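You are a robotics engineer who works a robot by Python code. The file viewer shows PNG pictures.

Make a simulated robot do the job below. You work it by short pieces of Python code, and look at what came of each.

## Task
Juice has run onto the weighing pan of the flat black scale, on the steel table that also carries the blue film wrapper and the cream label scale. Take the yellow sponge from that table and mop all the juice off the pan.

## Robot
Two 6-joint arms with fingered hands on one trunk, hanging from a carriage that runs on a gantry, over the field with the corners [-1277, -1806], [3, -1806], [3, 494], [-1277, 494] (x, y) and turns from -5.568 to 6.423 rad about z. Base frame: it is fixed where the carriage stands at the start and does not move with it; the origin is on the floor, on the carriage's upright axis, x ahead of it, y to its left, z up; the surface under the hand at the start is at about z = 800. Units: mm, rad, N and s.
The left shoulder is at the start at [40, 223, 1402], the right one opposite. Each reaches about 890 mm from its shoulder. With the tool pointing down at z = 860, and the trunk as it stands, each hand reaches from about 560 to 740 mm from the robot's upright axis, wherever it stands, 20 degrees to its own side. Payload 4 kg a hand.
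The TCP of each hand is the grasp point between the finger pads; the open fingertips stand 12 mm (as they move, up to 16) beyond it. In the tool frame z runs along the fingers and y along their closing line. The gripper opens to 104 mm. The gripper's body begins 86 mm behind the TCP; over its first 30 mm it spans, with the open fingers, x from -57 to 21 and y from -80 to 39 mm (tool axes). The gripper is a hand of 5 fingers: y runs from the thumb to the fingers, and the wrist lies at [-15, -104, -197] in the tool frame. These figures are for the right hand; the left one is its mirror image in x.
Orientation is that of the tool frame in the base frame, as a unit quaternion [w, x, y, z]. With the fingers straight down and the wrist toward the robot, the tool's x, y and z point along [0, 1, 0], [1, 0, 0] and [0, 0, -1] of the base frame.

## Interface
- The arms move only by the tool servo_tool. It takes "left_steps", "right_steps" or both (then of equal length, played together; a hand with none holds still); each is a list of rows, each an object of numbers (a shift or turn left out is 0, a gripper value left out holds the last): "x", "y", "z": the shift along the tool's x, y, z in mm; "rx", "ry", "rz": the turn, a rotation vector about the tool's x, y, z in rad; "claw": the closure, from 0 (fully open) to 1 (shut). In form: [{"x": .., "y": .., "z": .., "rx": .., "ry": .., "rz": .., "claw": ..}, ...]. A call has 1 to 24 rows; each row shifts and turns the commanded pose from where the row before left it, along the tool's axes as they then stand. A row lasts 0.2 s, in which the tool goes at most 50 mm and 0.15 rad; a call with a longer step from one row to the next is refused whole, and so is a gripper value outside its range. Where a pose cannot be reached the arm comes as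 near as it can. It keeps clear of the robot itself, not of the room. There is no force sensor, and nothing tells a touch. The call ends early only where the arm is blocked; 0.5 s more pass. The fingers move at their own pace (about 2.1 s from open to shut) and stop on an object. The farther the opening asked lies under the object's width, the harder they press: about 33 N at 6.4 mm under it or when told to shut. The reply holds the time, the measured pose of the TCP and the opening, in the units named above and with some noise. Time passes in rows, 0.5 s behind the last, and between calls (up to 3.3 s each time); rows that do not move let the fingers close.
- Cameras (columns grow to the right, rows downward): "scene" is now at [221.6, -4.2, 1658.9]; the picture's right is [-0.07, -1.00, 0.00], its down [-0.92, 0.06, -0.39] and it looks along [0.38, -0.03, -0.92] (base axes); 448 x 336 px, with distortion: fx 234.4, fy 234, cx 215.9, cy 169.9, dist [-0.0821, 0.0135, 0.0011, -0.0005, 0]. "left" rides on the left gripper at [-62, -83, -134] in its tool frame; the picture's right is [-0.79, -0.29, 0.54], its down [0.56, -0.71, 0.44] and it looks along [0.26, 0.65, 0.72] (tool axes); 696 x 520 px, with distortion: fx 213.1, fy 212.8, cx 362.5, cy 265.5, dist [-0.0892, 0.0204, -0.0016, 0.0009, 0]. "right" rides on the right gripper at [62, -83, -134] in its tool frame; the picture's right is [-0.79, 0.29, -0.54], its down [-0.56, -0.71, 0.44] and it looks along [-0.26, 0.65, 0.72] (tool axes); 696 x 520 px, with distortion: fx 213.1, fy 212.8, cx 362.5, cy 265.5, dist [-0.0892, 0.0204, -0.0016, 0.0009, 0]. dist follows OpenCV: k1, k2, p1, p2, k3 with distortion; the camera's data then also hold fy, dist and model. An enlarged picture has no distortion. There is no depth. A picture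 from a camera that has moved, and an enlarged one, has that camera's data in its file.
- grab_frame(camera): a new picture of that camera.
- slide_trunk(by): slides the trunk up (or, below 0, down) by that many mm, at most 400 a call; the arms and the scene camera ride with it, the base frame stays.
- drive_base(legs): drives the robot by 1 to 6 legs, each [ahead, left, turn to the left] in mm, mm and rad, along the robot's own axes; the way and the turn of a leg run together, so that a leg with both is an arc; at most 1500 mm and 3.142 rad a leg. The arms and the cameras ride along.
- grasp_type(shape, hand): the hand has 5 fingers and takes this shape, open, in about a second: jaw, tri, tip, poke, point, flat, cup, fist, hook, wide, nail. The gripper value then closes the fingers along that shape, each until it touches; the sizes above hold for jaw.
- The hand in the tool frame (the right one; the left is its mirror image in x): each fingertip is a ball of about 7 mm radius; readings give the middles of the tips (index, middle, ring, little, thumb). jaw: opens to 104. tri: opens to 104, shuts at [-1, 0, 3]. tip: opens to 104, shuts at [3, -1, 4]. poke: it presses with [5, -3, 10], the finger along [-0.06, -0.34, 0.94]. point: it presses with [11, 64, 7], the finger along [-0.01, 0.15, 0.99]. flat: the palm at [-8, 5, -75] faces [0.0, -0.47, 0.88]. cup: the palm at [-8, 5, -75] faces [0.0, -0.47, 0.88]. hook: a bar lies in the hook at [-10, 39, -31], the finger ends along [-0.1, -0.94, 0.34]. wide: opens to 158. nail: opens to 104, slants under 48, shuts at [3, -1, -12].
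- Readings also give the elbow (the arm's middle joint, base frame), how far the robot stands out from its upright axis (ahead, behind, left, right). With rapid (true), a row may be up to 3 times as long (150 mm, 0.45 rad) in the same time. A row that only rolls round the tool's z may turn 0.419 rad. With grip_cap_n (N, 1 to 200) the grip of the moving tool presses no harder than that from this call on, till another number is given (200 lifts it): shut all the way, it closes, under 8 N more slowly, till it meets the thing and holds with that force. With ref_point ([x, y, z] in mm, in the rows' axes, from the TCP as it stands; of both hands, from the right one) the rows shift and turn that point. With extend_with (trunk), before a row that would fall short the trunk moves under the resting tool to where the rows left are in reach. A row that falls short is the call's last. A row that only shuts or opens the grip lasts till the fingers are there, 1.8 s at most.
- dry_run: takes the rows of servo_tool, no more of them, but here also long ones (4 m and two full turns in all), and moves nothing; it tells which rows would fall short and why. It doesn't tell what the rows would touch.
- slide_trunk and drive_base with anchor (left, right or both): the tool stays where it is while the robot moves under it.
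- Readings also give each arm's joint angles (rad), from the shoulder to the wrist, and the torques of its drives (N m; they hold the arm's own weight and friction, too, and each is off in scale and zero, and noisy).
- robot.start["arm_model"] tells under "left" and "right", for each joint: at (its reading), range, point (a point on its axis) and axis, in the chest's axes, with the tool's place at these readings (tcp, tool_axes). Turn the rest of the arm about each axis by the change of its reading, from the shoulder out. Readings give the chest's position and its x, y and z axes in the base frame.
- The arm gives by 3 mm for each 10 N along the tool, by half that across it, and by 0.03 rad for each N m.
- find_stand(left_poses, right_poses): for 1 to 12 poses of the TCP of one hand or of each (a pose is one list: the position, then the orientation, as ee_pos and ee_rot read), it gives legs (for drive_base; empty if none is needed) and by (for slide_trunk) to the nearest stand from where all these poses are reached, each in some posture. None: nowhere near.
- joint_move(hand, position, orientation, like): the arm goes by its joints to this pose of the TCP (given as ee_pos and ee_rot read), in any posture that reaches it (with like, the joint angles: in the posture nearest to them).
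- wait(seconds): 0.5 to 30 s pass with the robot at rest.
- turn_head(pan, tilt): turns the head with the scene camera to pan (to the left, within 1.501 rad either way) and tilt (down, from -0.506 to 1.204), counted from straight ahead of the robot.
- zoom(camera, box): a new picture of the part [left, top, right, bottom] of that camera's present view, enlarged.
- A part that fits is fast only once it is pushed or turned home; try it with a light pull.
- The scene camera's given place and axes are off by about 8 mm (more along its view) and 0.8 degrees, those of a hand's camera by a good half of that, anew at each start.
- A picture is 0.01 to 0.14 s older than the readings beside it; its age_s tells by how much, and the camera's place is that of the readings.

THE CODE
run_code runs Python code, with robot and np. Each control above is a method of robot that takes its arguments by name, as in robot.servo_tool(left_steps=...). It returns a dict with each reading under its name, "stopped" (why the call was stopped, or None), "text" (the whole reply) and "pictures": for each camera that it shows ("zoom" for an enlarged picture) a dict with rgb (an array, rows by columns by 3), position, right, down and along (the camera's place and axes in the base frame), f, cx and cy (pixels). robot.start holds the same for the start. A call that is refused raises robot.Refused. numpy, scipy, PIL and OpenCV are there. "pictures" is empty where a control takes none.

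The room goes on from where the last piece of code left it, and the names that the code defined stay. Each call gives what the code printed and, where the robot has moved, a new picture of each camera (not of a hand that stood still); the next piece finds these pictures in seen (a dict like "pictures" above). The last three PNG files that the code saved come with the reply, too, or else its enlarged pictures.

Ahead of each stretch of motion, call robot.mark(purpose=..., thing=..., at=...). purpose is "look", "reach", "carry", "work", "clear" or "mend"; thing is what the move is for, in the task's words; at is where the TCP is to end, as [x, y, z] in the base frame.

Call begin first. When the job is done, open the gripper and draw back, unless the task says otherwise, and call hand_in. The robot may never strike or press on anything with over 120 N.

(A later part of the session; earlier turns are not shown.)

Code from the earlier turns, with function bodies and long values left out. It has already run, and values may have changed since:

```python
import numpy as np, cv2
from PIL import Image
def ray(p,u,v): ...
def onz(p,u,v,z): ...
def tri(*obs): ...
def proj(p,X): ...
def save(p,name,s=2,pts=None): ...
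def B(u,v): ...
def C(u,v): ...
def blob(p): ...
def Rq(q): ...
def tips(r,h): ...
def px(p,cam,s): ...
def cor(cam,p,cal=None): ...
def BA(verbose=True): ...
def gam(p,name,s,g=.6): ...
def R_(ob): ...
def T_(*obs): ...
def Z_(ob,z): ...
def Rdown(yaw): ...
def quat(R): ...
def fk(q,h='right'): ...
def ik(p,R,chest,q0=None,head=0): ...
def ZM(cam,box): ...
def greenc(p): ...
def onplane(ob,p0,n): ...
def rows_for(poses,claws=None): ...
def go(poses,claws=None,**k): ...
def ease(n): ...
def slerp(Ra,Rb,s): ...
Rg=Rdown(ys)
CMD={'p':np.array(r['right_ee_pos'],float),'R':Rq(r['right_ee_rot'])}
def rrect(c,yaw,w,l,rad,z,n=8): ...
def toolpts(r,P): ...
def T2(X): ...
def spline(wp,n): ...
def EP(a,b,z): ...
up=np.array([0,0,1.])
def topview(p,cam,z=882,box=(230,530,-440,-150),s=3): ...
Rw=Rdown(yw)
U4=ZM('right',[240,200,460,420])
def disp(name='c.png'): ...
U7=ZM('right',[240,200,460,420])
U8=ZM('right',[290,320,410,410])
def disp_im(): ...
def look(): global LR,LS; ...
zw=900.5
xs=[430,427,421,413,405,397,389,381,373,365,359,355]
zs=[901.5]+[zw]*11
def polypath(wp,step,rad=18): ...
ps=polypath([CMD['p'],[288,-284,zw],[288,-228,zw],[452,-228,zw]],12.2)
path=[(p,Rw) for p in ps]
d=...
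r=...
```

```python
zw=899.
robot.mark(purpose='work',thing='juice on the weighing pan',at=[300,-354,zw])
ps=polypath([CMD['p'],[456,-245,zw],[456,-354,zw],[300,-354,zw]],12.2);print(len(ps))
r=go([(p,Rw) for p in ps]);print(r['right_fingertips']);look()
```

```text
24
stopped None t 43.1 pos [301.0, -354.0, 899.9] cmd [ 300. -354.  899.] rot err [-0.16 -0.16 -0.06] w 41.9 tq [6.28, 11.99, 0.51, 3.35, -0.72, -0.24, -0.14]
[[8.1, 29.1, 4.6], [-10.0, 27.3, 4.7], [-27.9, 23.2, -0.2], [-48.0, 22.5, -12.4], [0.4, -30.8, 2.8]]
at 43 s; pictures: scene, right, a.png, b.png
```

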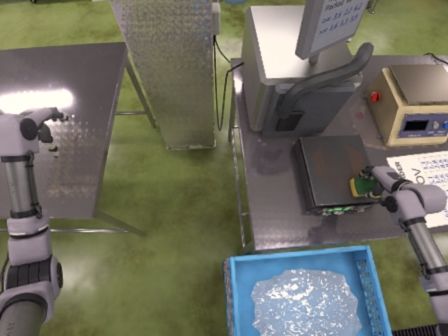

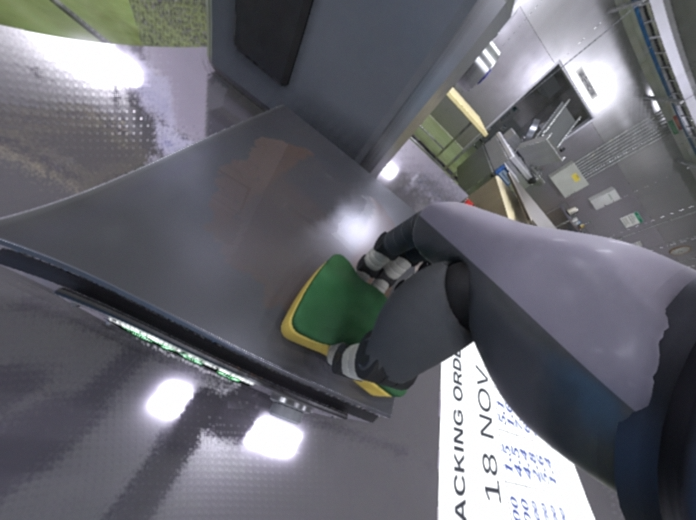

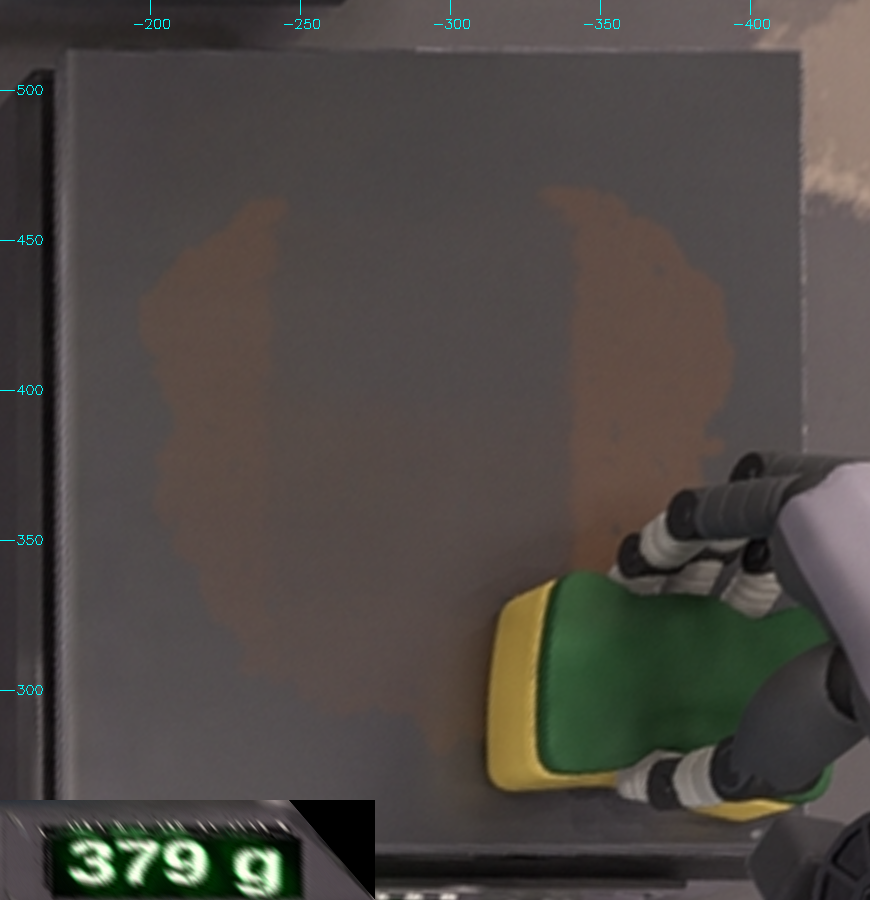

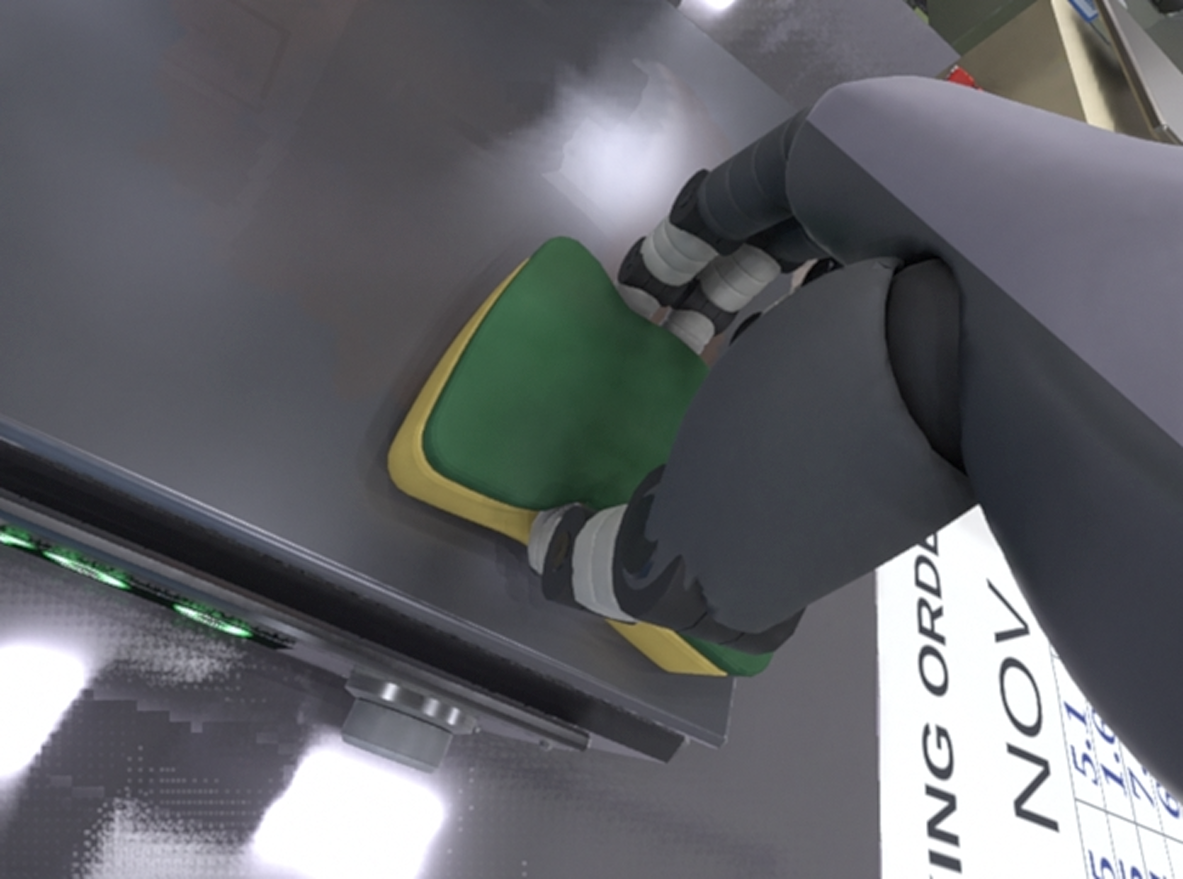

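```python
HIST=[]
def tint(p,tag):
    t=topview(p,'scene').astype(np.float32);t=cv2.GaussianBlur(t,(0,0),3)
    m=(t[...,0]-t[...,2])/(t.sum(2)/3+1)*100
    HIST.append((tag,p,m))
    print(tag,'  y:',list(range(-190,-411,-20)))
    for x in range(490,260,-25): print(x,np.array([int(round(m[int((530-x)*3),int((-150-y)*3)])) for y in range(-190,-411,-20)]))
    return cv2.applyColorMap(np.clip((m+2)*7,0,255).astype(np.uint8),cv2.COLORMAP_VIRIDIS)[...,::-1]
Image.fromarray(tint(LS,'t43')).save('c.png')
```

```text
t43   y: [-190, -210, -230, -250, -270, -290, -310, -330, -350, -370, -390, -410]
490 [5 9 9 8 8 6 6 6 5 6 5 6]
465 [ 6  8 10  7  6  6  7 18 22  5  5  6]
440 [ 5 31 32 12  9  9  8  8 33 24  7  5]
415 [ 5 28 27 10  9  8  8  8 33 33 33  5]
390 [ 6 26 29 19 16 13 13 13 36 35  7  6]
365 [ 5 24 26 18 17 17 17 17 41 42  8  5]
340 [ 4  6 22 16 16 17 18 21 46 16 12  3]
315 [ 5  5 11 18 18 20 43 64 -3 -2 -2 -3]
290 [ 4  4  6  5  6 23 62 33 -3  0  0 -1]
265 [ 3  4  5  4  3  8 23 22  5  6  7 18]
at 43 s; pictures: c.png
```

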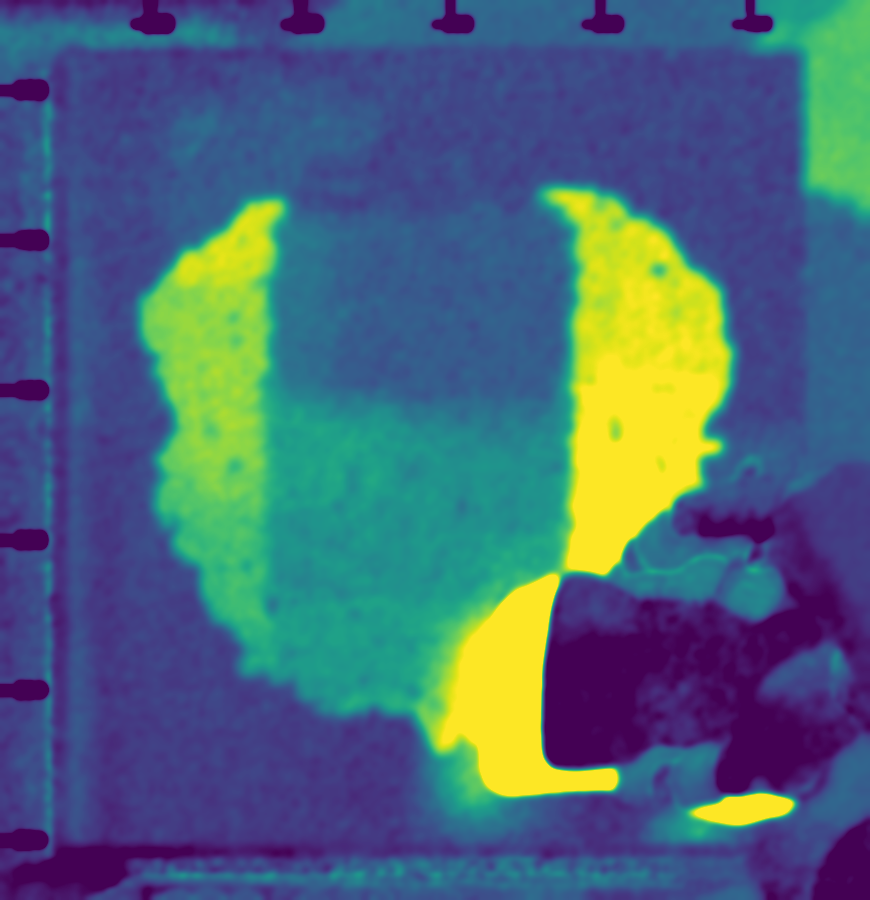

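```python
robot.mark(purpose='work',thing='juice on the weighing pan',at=[452,-233,zw])
ps=polypath([CMD['p'],[454,-352,zw],[454,-292,zw],[298,-292,zw],[298,-233,zw],[452,-233,zw]],12.4,rad=20);print(len(ps))
r=go([(p,Rw) for p in ps[:24]])
if r['stopped'] is None and 36<r['right_gripper_width']<50:
    r=go([(p,Rw) for p in ps[24:]])
print(r['right_fingertips']);look();Image.fromarray(tint(LS,'pass2')).save('c.png')
```

```text
46
stopped None t 48.3 pos [364.8, -292.5, 900.4] cmd [ 364.28 -292.    899.  ] rot err [-0.   -0.16 -0.06] w 41.9 tq [9.19, 9.38, 0.82, 4.78, -0.76, -0.15, -0.13]
stopped None t 53.0 pos [451.4, -233.1, 901.0] cmd [ 452. -233.  899.] rot err [ 0.08  0.08 -0.06] w 41.9 tq [15.83, 5.11, 0.75, 6.08, -0.92, 0.55, -0.19]
[[8.4, 28.4, 3.7], [-10.0, 27.3, 4.7], [-28.1, 23.9, 1.6], [-48.2, 22.1, -12.2], [1.1, -32.3, 2.9]]
pass2   y: [-190, -210, -230, -250, -270, -290, -310, -330, -350, -370, -390, -410]
490 [ 6  6 12 14 14  8  4  4  3  3  5  3]
465 [17 -3 -4 -3  5  2  3  4  4  3  7  4]
440 [56 -3 -1  8 10 -2  3  3  3  3  3  4]
415 [27 73 66 81  3  4  4  3  3  3  1  3]
390 [ 6 15 23 53  1  4  2  0  2 18  7  5]
365 [ 4 18 17 12 11 10  7  7  8 20 15  8]
340 [ 4  5 11 10  7  8  7  7  9 18  6  5]
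315 [ 3  5  7  8  8  7  7  6 13  5  5  6]
290 [ 3  6  4  5 12  6  7  7  6  7  5  5]
265 [3 4 5 4 9 7 7 7 5 4 5 5]
at 53 s; pictures: scene, right, a.png, b.png, c.png
```

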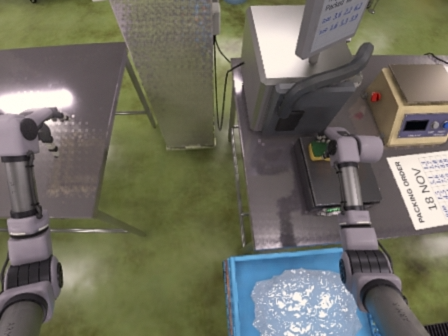

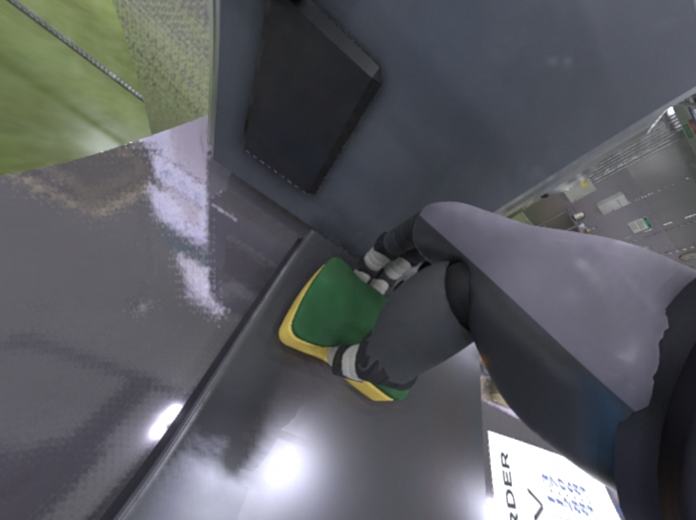

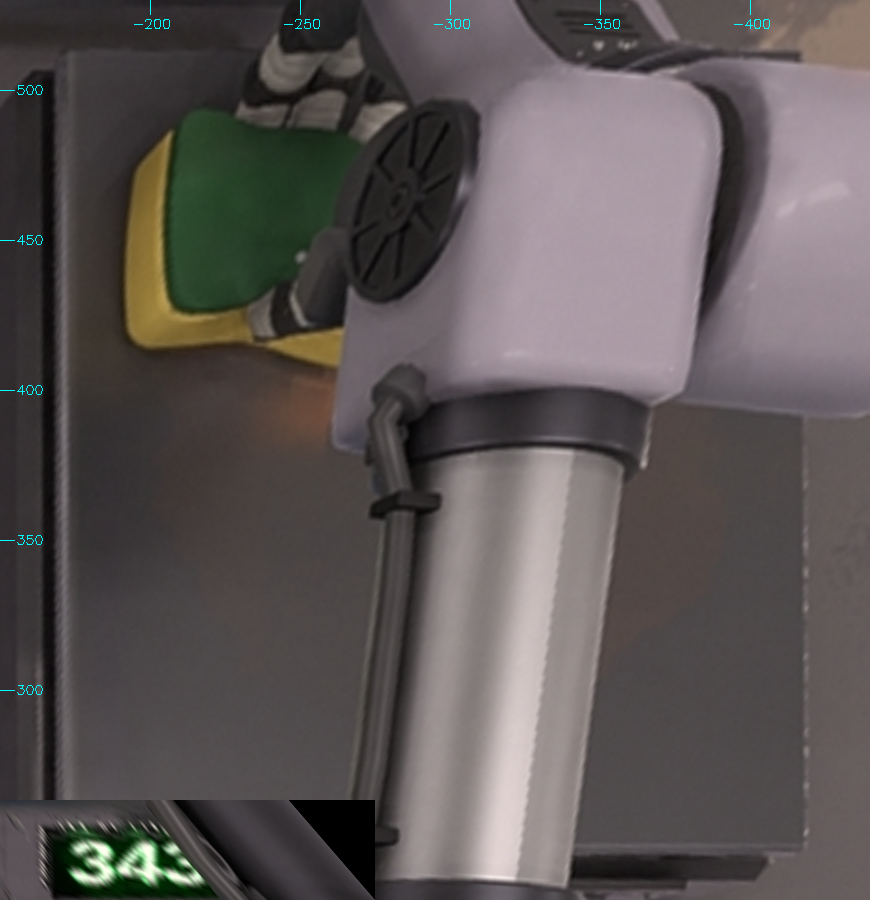

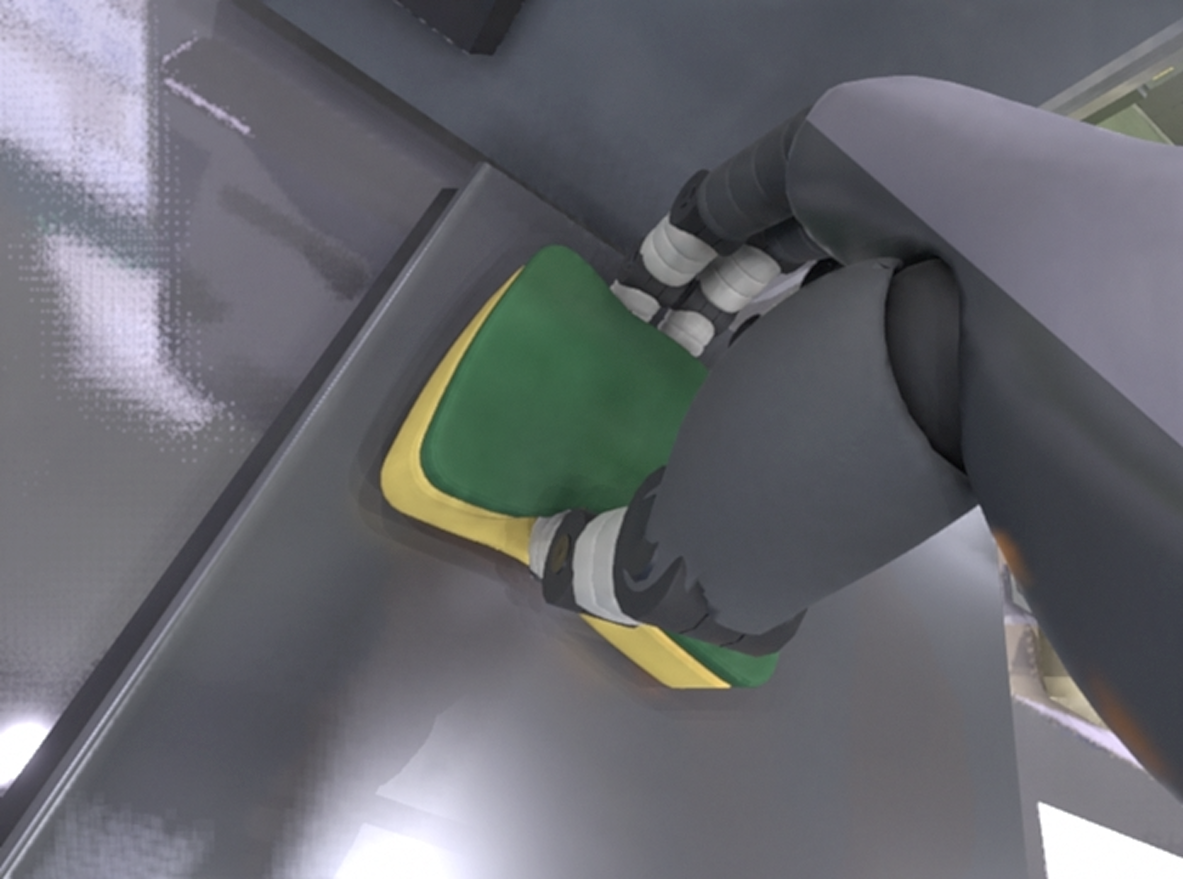

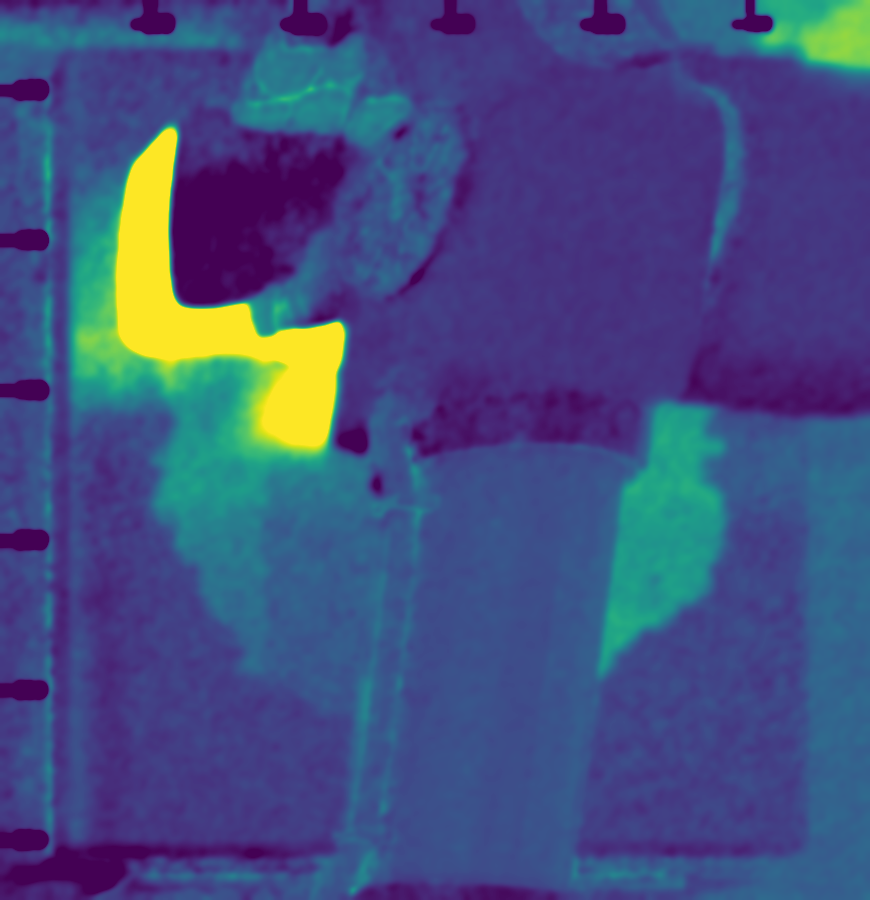

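```python
hv=np.array([465.5,-30.5,836.])
ps=spline([CMD['p'],[450,-228,918],[436,-175,938],[428,-100,932],[440,-50,900],[460,-32.5,858],hv],13)
path=[(p,slerp(Rw,Rg,(s-.1)/.7)) for p,s in zip(ps,ease(13))];print(ps)
d=robot.dry_run(right_steps=rows_for(path));print(d['text'])
if 'every row is in reach' in d['text']:
    robot.mark(purpose='carry',thing='yellow sponge',at=[466,-30.5,823])
    r=go(path);print(r['right_fingertips']);look();Image.fromarray(tint(LS,'lifted')).save('c.png')
```

```text
[[ 451.23 -231.32  908.33]
 [ 449.2  -225.54  921.77]
 [ 444.57 -209.51  932.32]
 [ 437.88 -183.23  937.34]
 [ 431.75 -153.43  939.  ]
 [ 428.23 -124.15  937.49]
 [ 428.27  -95.51  930.43]
 [ 432.4   -68.88  916.85]
 [ 440.69  -48.92  898.65]
 [ 451.25  -37.75  878.65]
 [ 459.37  -32.79  859.85]
 [ 463.55  -31.1   844.92]
 [ 465.5   -30.5   836.  ]]
every row is in reach
right fingertips at the last pose, as now bent (base frame): [[493.0, -18.0, 832.0], [495.0, -35.0, 832.0], [494.0, -54.0, 835.0], [495.0, -74.0, 848.0], [434.0, -34.0, 833.0]]
stopped None t 56.6 pos [465.4, -29.0, 835.9] cmd [465.5 -30.5 836. ] rot err [ 0.16  0.01 -0.2 ] w 41.6 tq [17.87, -1.12, 0.47, 7.14, -0.95, 0.36, -0.13]
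[[8.3, 28.6, 4.6], [-10.0, 27.3, 4.7], [-28.1, 23.9, 1.6], [-48.2, 22.1, -12.2], [1.1, -30.6, 2.5]]
lifted   y: [-190, -210, -230, -250, -270, -290, -310, -330, -350, -370, -390, -410]
490 [ 6 10  9  9  7  5  6  5  5  6  6  5]
465 [7 8 9 6 7 6 5 6 9 6 5 5]
440 [ 6 11 12  8  6  6  6  5 11  9  6  4]
415 [ 5 10 12  9  6  7  6  6 11 10 10  5]
390 [ 6 11 11  7  7  7  6  6 12 11  7  5]
365 [ 5 10 11  8  7  5  5  5 12 15 11  7]
340 [ 4  5  8  8  7  8  7  8 13 11  5  6]
315 [ 4  5  5  6  7  7  7  7 12  5  5  6]
290 [4 4 4 5 4 6 7 7 5 5 5 4]
265 [2 4 5 4 5 5 4 4 5 5 5 5]
at 57 s; pictures: scene, right, a.png, b.png, c.png
```

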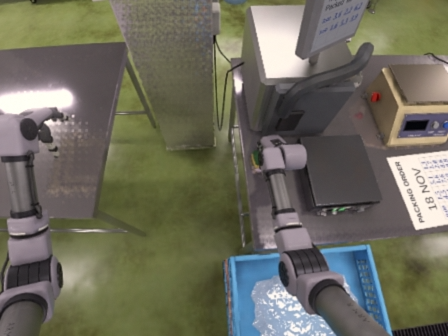

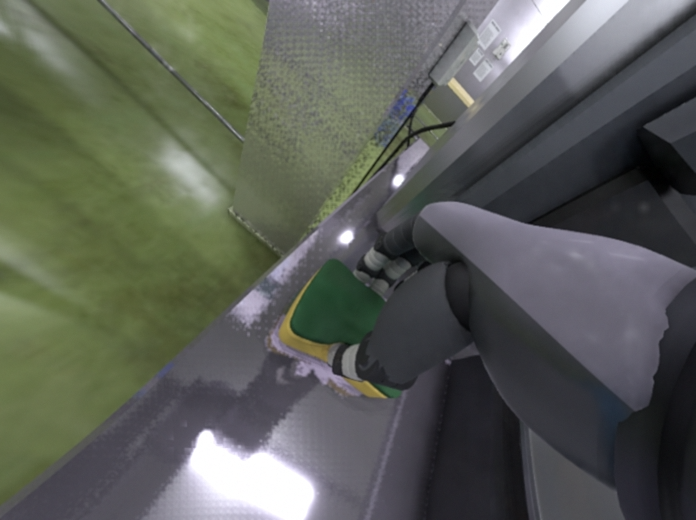

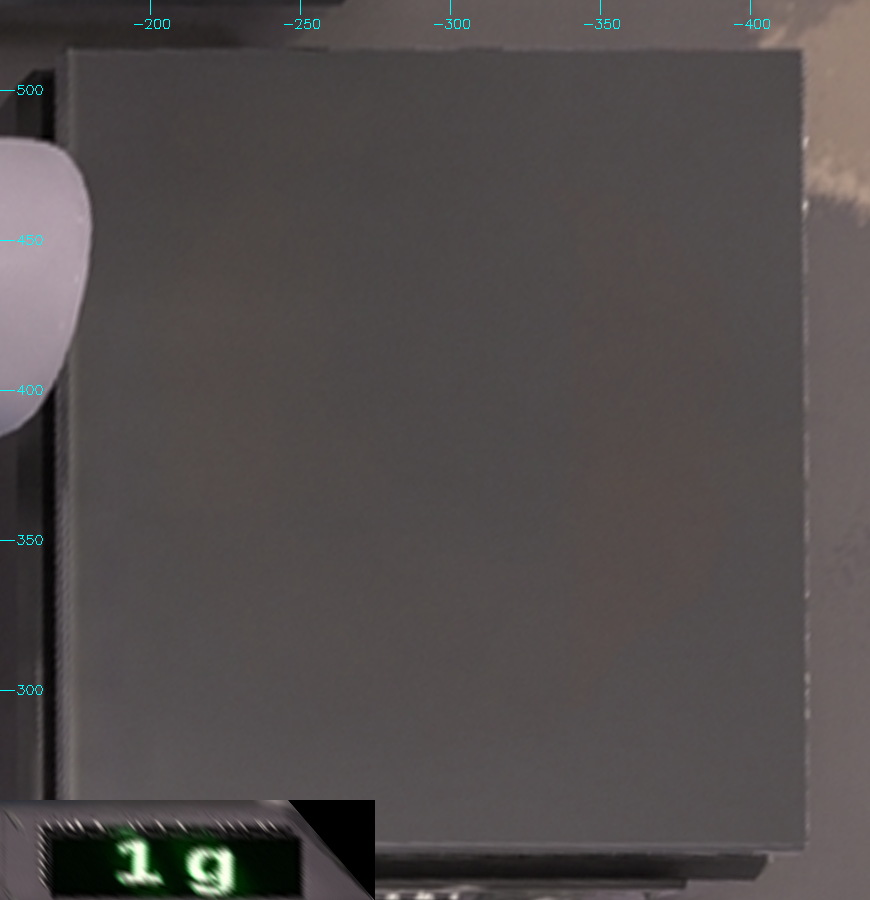

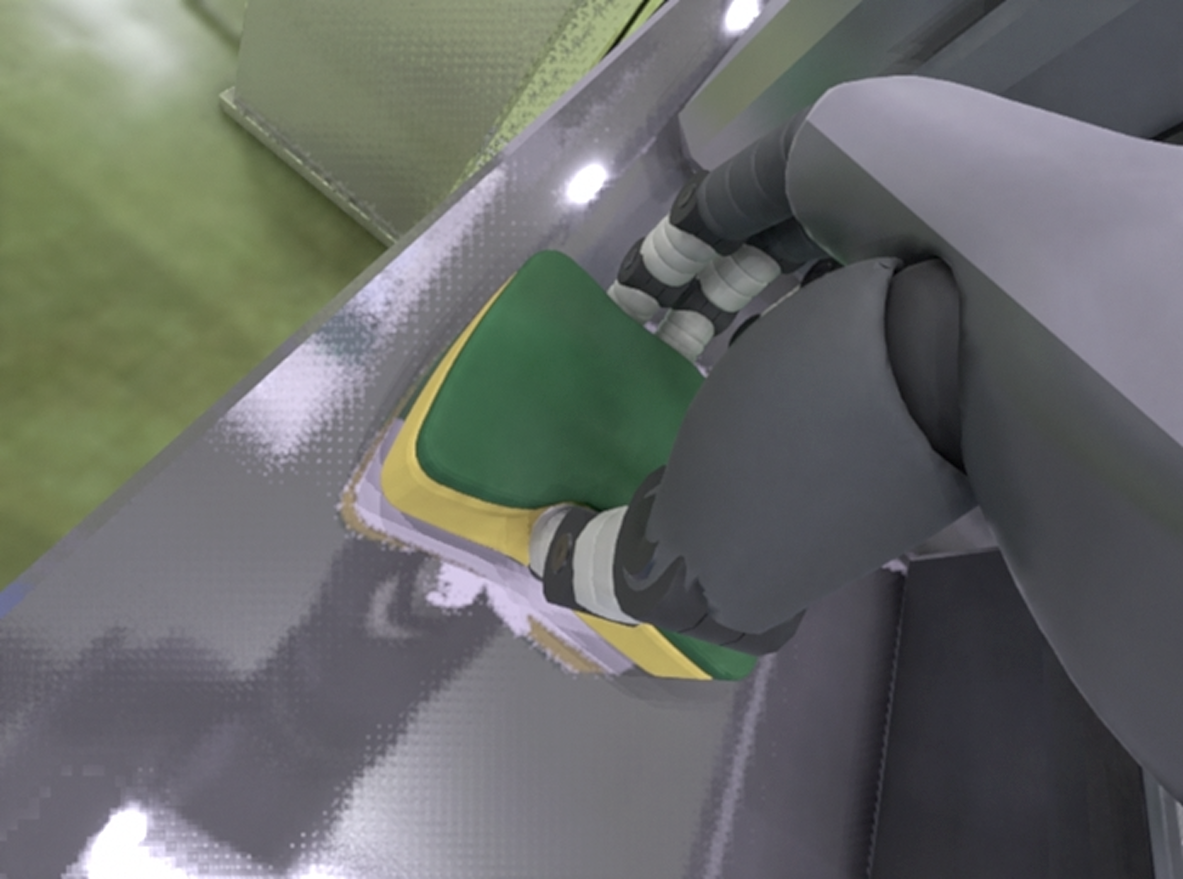

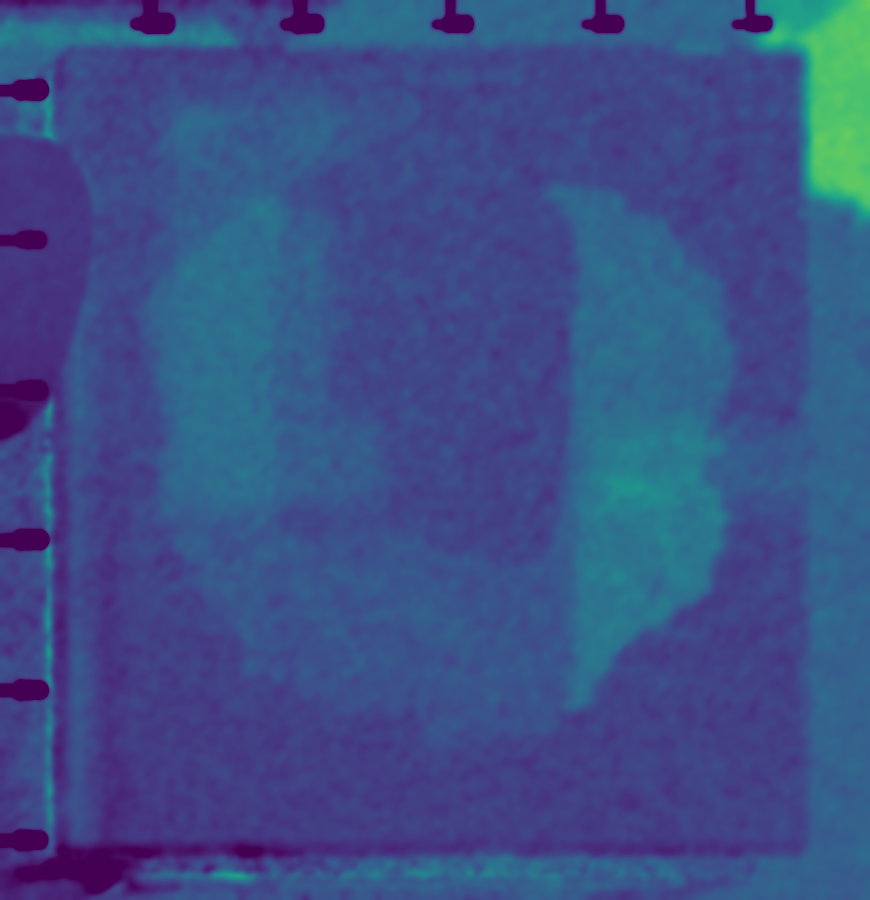

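```python
A1=ZM('scene',[292,128,376,184]);A2=ZM('scene',[296,168,384,226]);A3=ZM('scene',[235,120,425,255])
gam(A1,'a.png',2.4,.7);gam(A2,'b.png',2.4,.7);gam(A3,'c.png',2.6,.8)
```

```text
at 57 s; pictures: a.png, b.png, c.png
```

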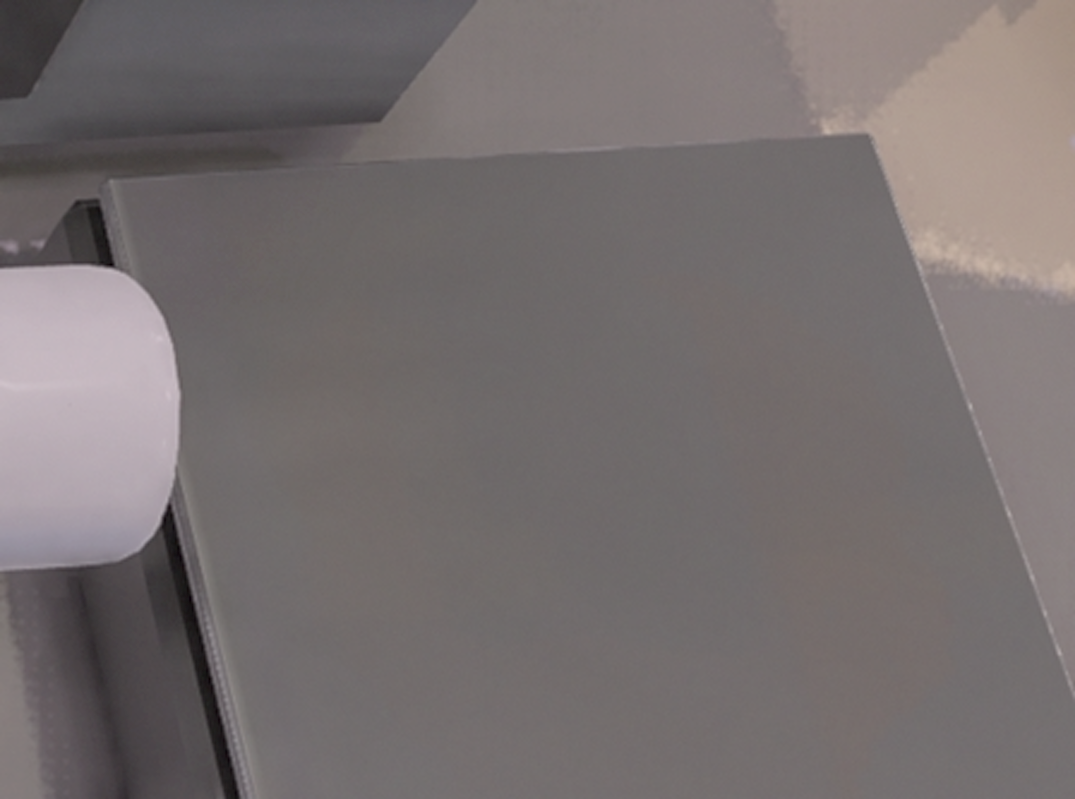

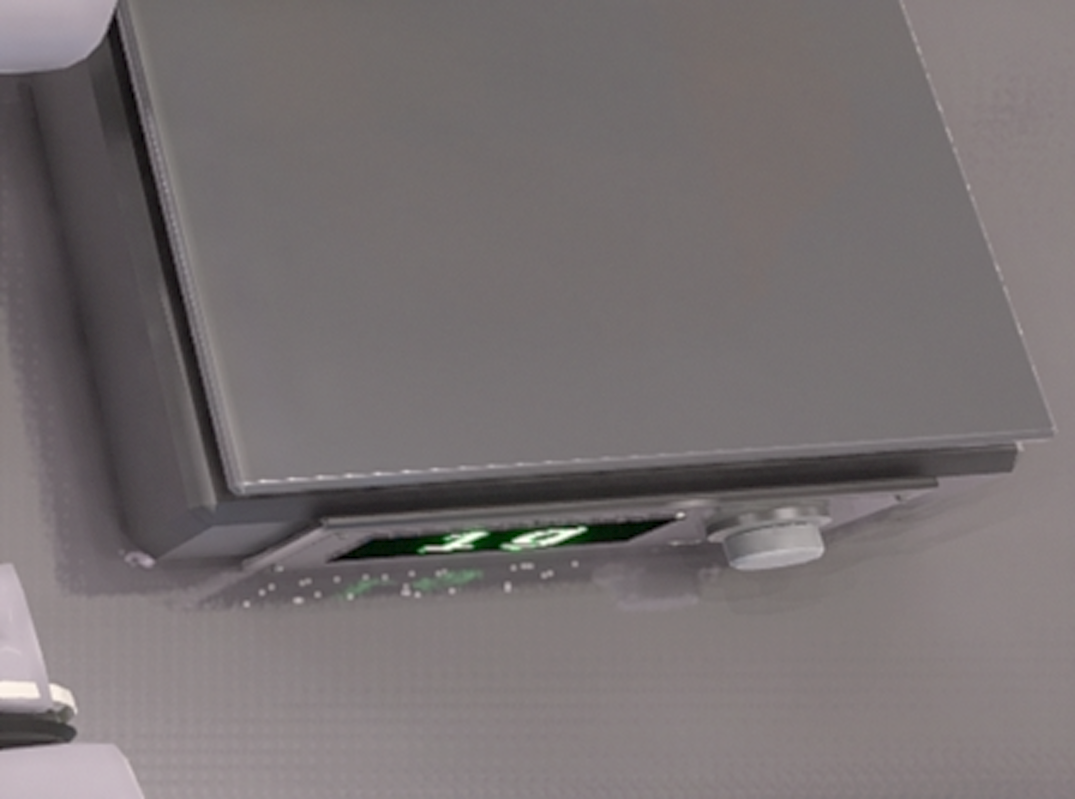

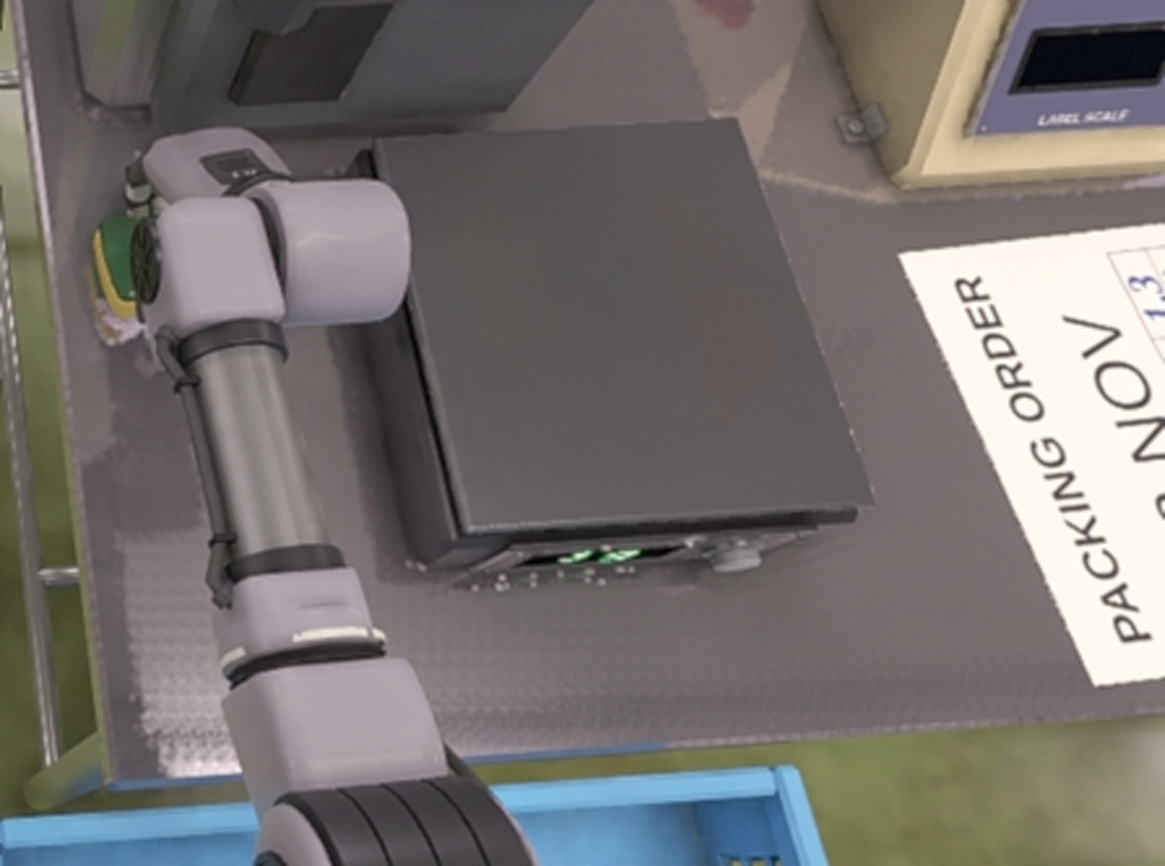

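```python
pl=np.array([465.5,-30.5,824.])
robot.mark(purpose='carry',thing='yellow sponge',at=[float(v) for v in pl])
r=go([(pl+6*up,Rg),(pl+1.5*up,Rg),(pl,Rg),(pl,Rg)],[None,None,None,.18]);print(r['right_fingertips'])
if r['right_gripper_width']>78:
    end=[385,-95,985]
    robot.mark(purpose='clear',thing='yellow sponge',at=end)
    ps=[pl+8*up,pl+22*up,[461,-31.5,862],[448,-36,882],[430,-48,908],[411,-64,937],[396,-81,963],[388,-91,979],end]
    cl=[None,None,None,.12,.04,0,0,0,0]
    d=robot.dry_run(right_steps=rows_for([(p,Rg) for p in ps]));print(d['text'])
    if 'every row is in reach' in d['text']:
        r=go([(p,Rg) for p in ps],cl)
        look();Image.fromarray(tint(LS,'end')).save('c.png')
```

```text
stopped None t 58.2 pos [466.1, -28.3, 824.5] cmd [465.5 -30.5 824. ] rot err [ 0.16  0.01 -0.2 ] w 83.7 tq [17.41, -1.22, 0.83, 7.34, -1.0, 0.39, -0.1]
[[10.0, 50.7, 4.0], [-9.9, 48.8, 4.3], [-30.1, 49.5, -0.2], [-52.3, 46.1, -14.8], [-0.4, -51.1, 2.8]]
every row is in reach
right fingertips at the last pose, as now bent (base frame): [[433.0, -77.0, 981.0], [435.0, -97.0, 981.0], [439.0, -116.0, 985.0], [440.0, -139.0, 1000.0], [335.0, -102.0, 982.0]]
stopped None t 60.5 pos [385.7, -93.0, 984.2] cmd [385. -95. 985.] rot err [ 0.16  0.01 -0.2 ] w 103.0 tq [13.02, 1.75, 0.4, 6.92, -0.76, 0.43, -0.07]
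end   y: [-190, -210, -230, -250, -270, -290, -310, -330, -350, -370, -390, -410]
490 [5 4 4 7 4 6 7 6 4 5 6 6]
465 [4 4 4 4 4 3 4 4 3 4 3 6]
440 [1 4 4 3 3 9 4 4 4 4 4 4]
415 [-1  3  4  4  3  9  4  4  4  4  4  3]
390 [3 3 3 3 4 7 4 4 4 4 3 6]
365 [2 3 4 3 3 1 3 3 2 3 9 9]
340 [3 3 4 4 5 6 5 5 9 9 5 5]
315 [ 0  2  1  8  5  5  4  5 11  5  5  5]
290 [7 6 7 4 5 5 5 5 5 5 6 5]
265 [ 7  6 10  5  4  4  4  4  4  5  5  6]
at 60 s; pictures: scene, right, a.png, b.png, c.png
```

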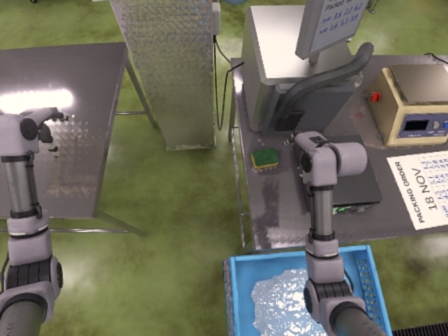

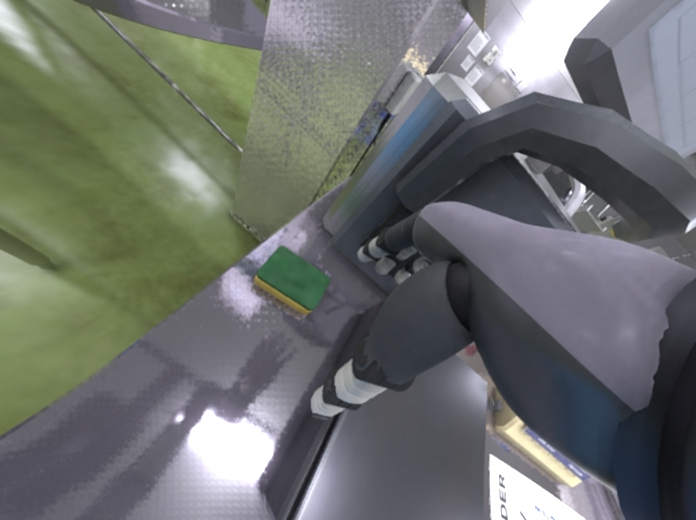

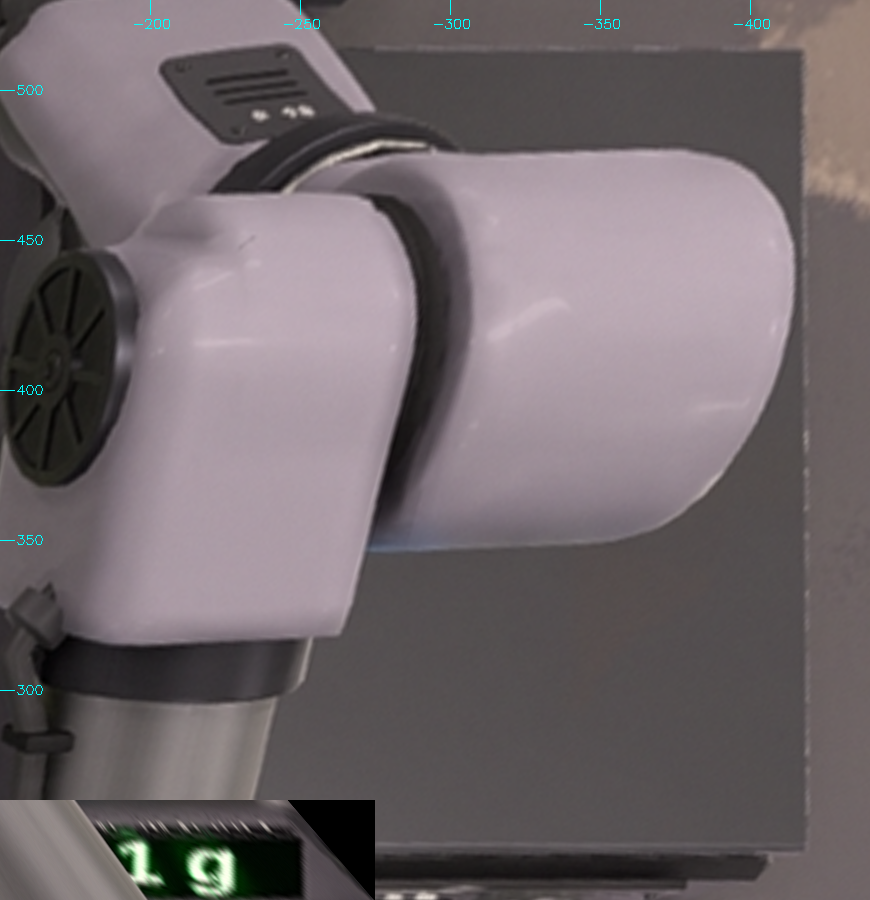

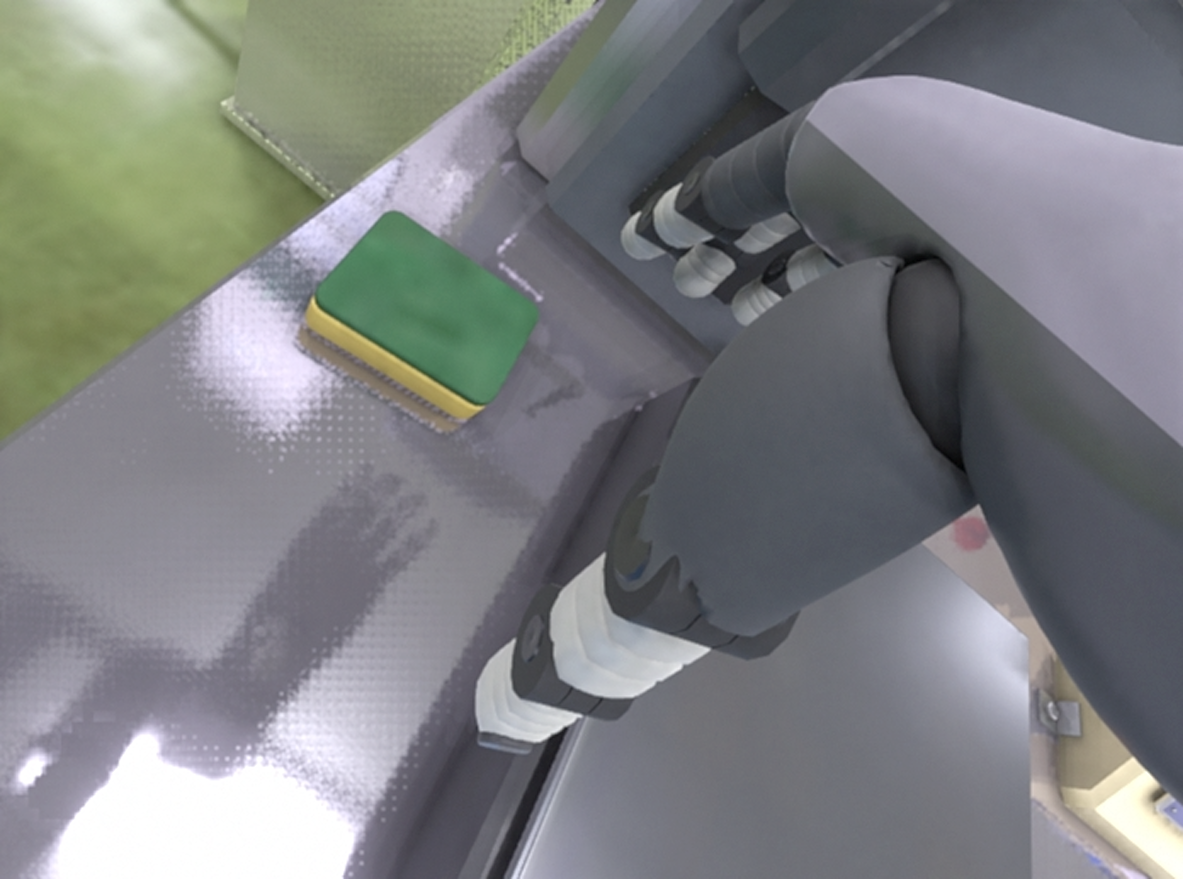

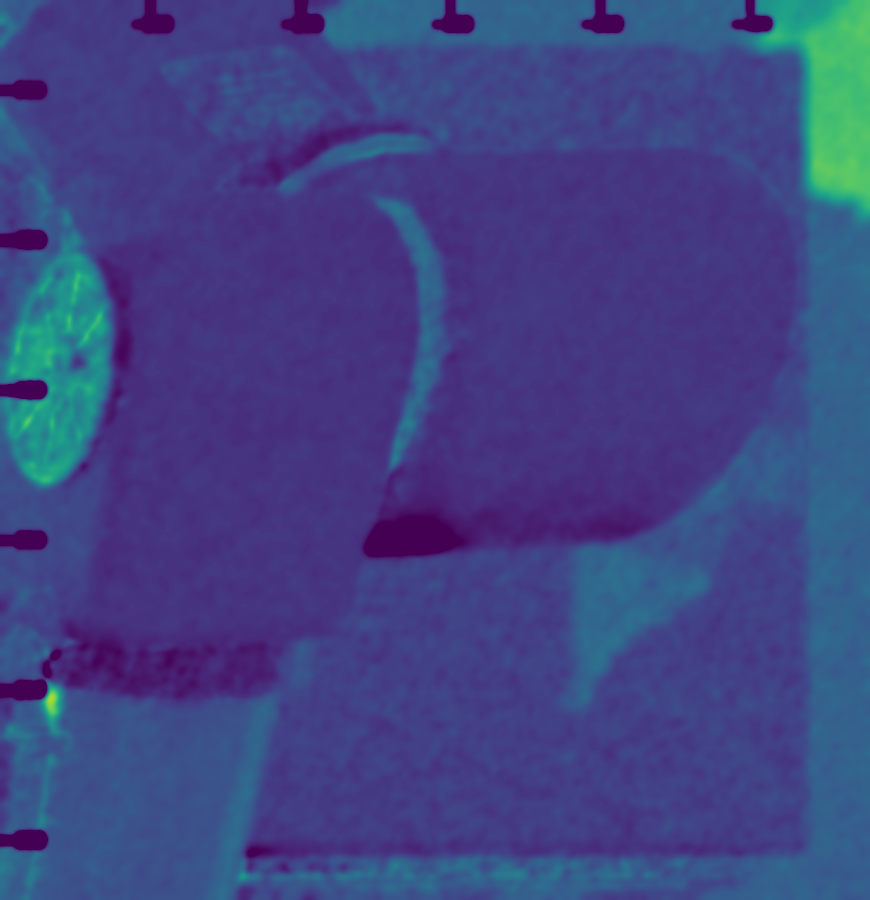

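```python
q=cor('right',LR);P=np.array([onz(q,u,v,834)[:2] for u,v in greenc(LR)],np.float32);print(np.round(np.hstack(cv2.minAreaRect(P)),1))
F=ZM('right',[280,330,530,520]);gam(F,'a.png',1.6,.85)
```

```text
[459.3 -37.1  65.5  94.4   7.7]
at 60 s; pictures: a.png
```

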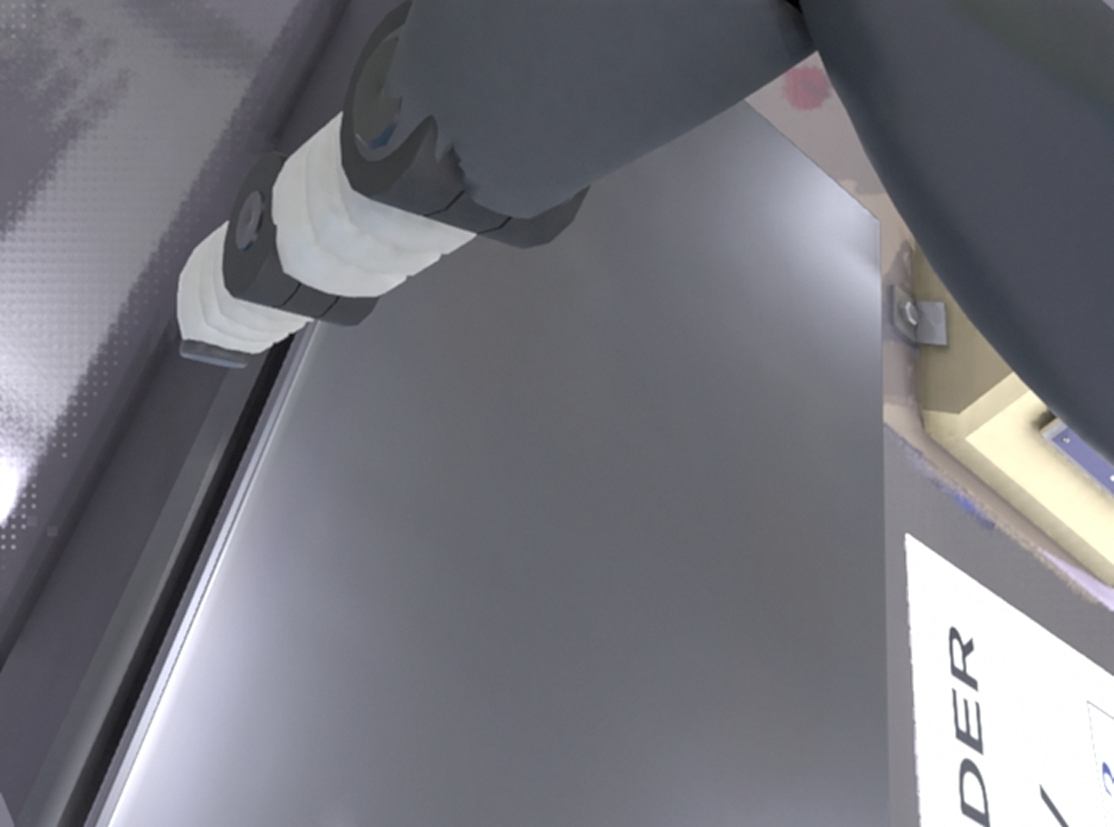

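Request:
hand_in()

```text
Handed in.
```

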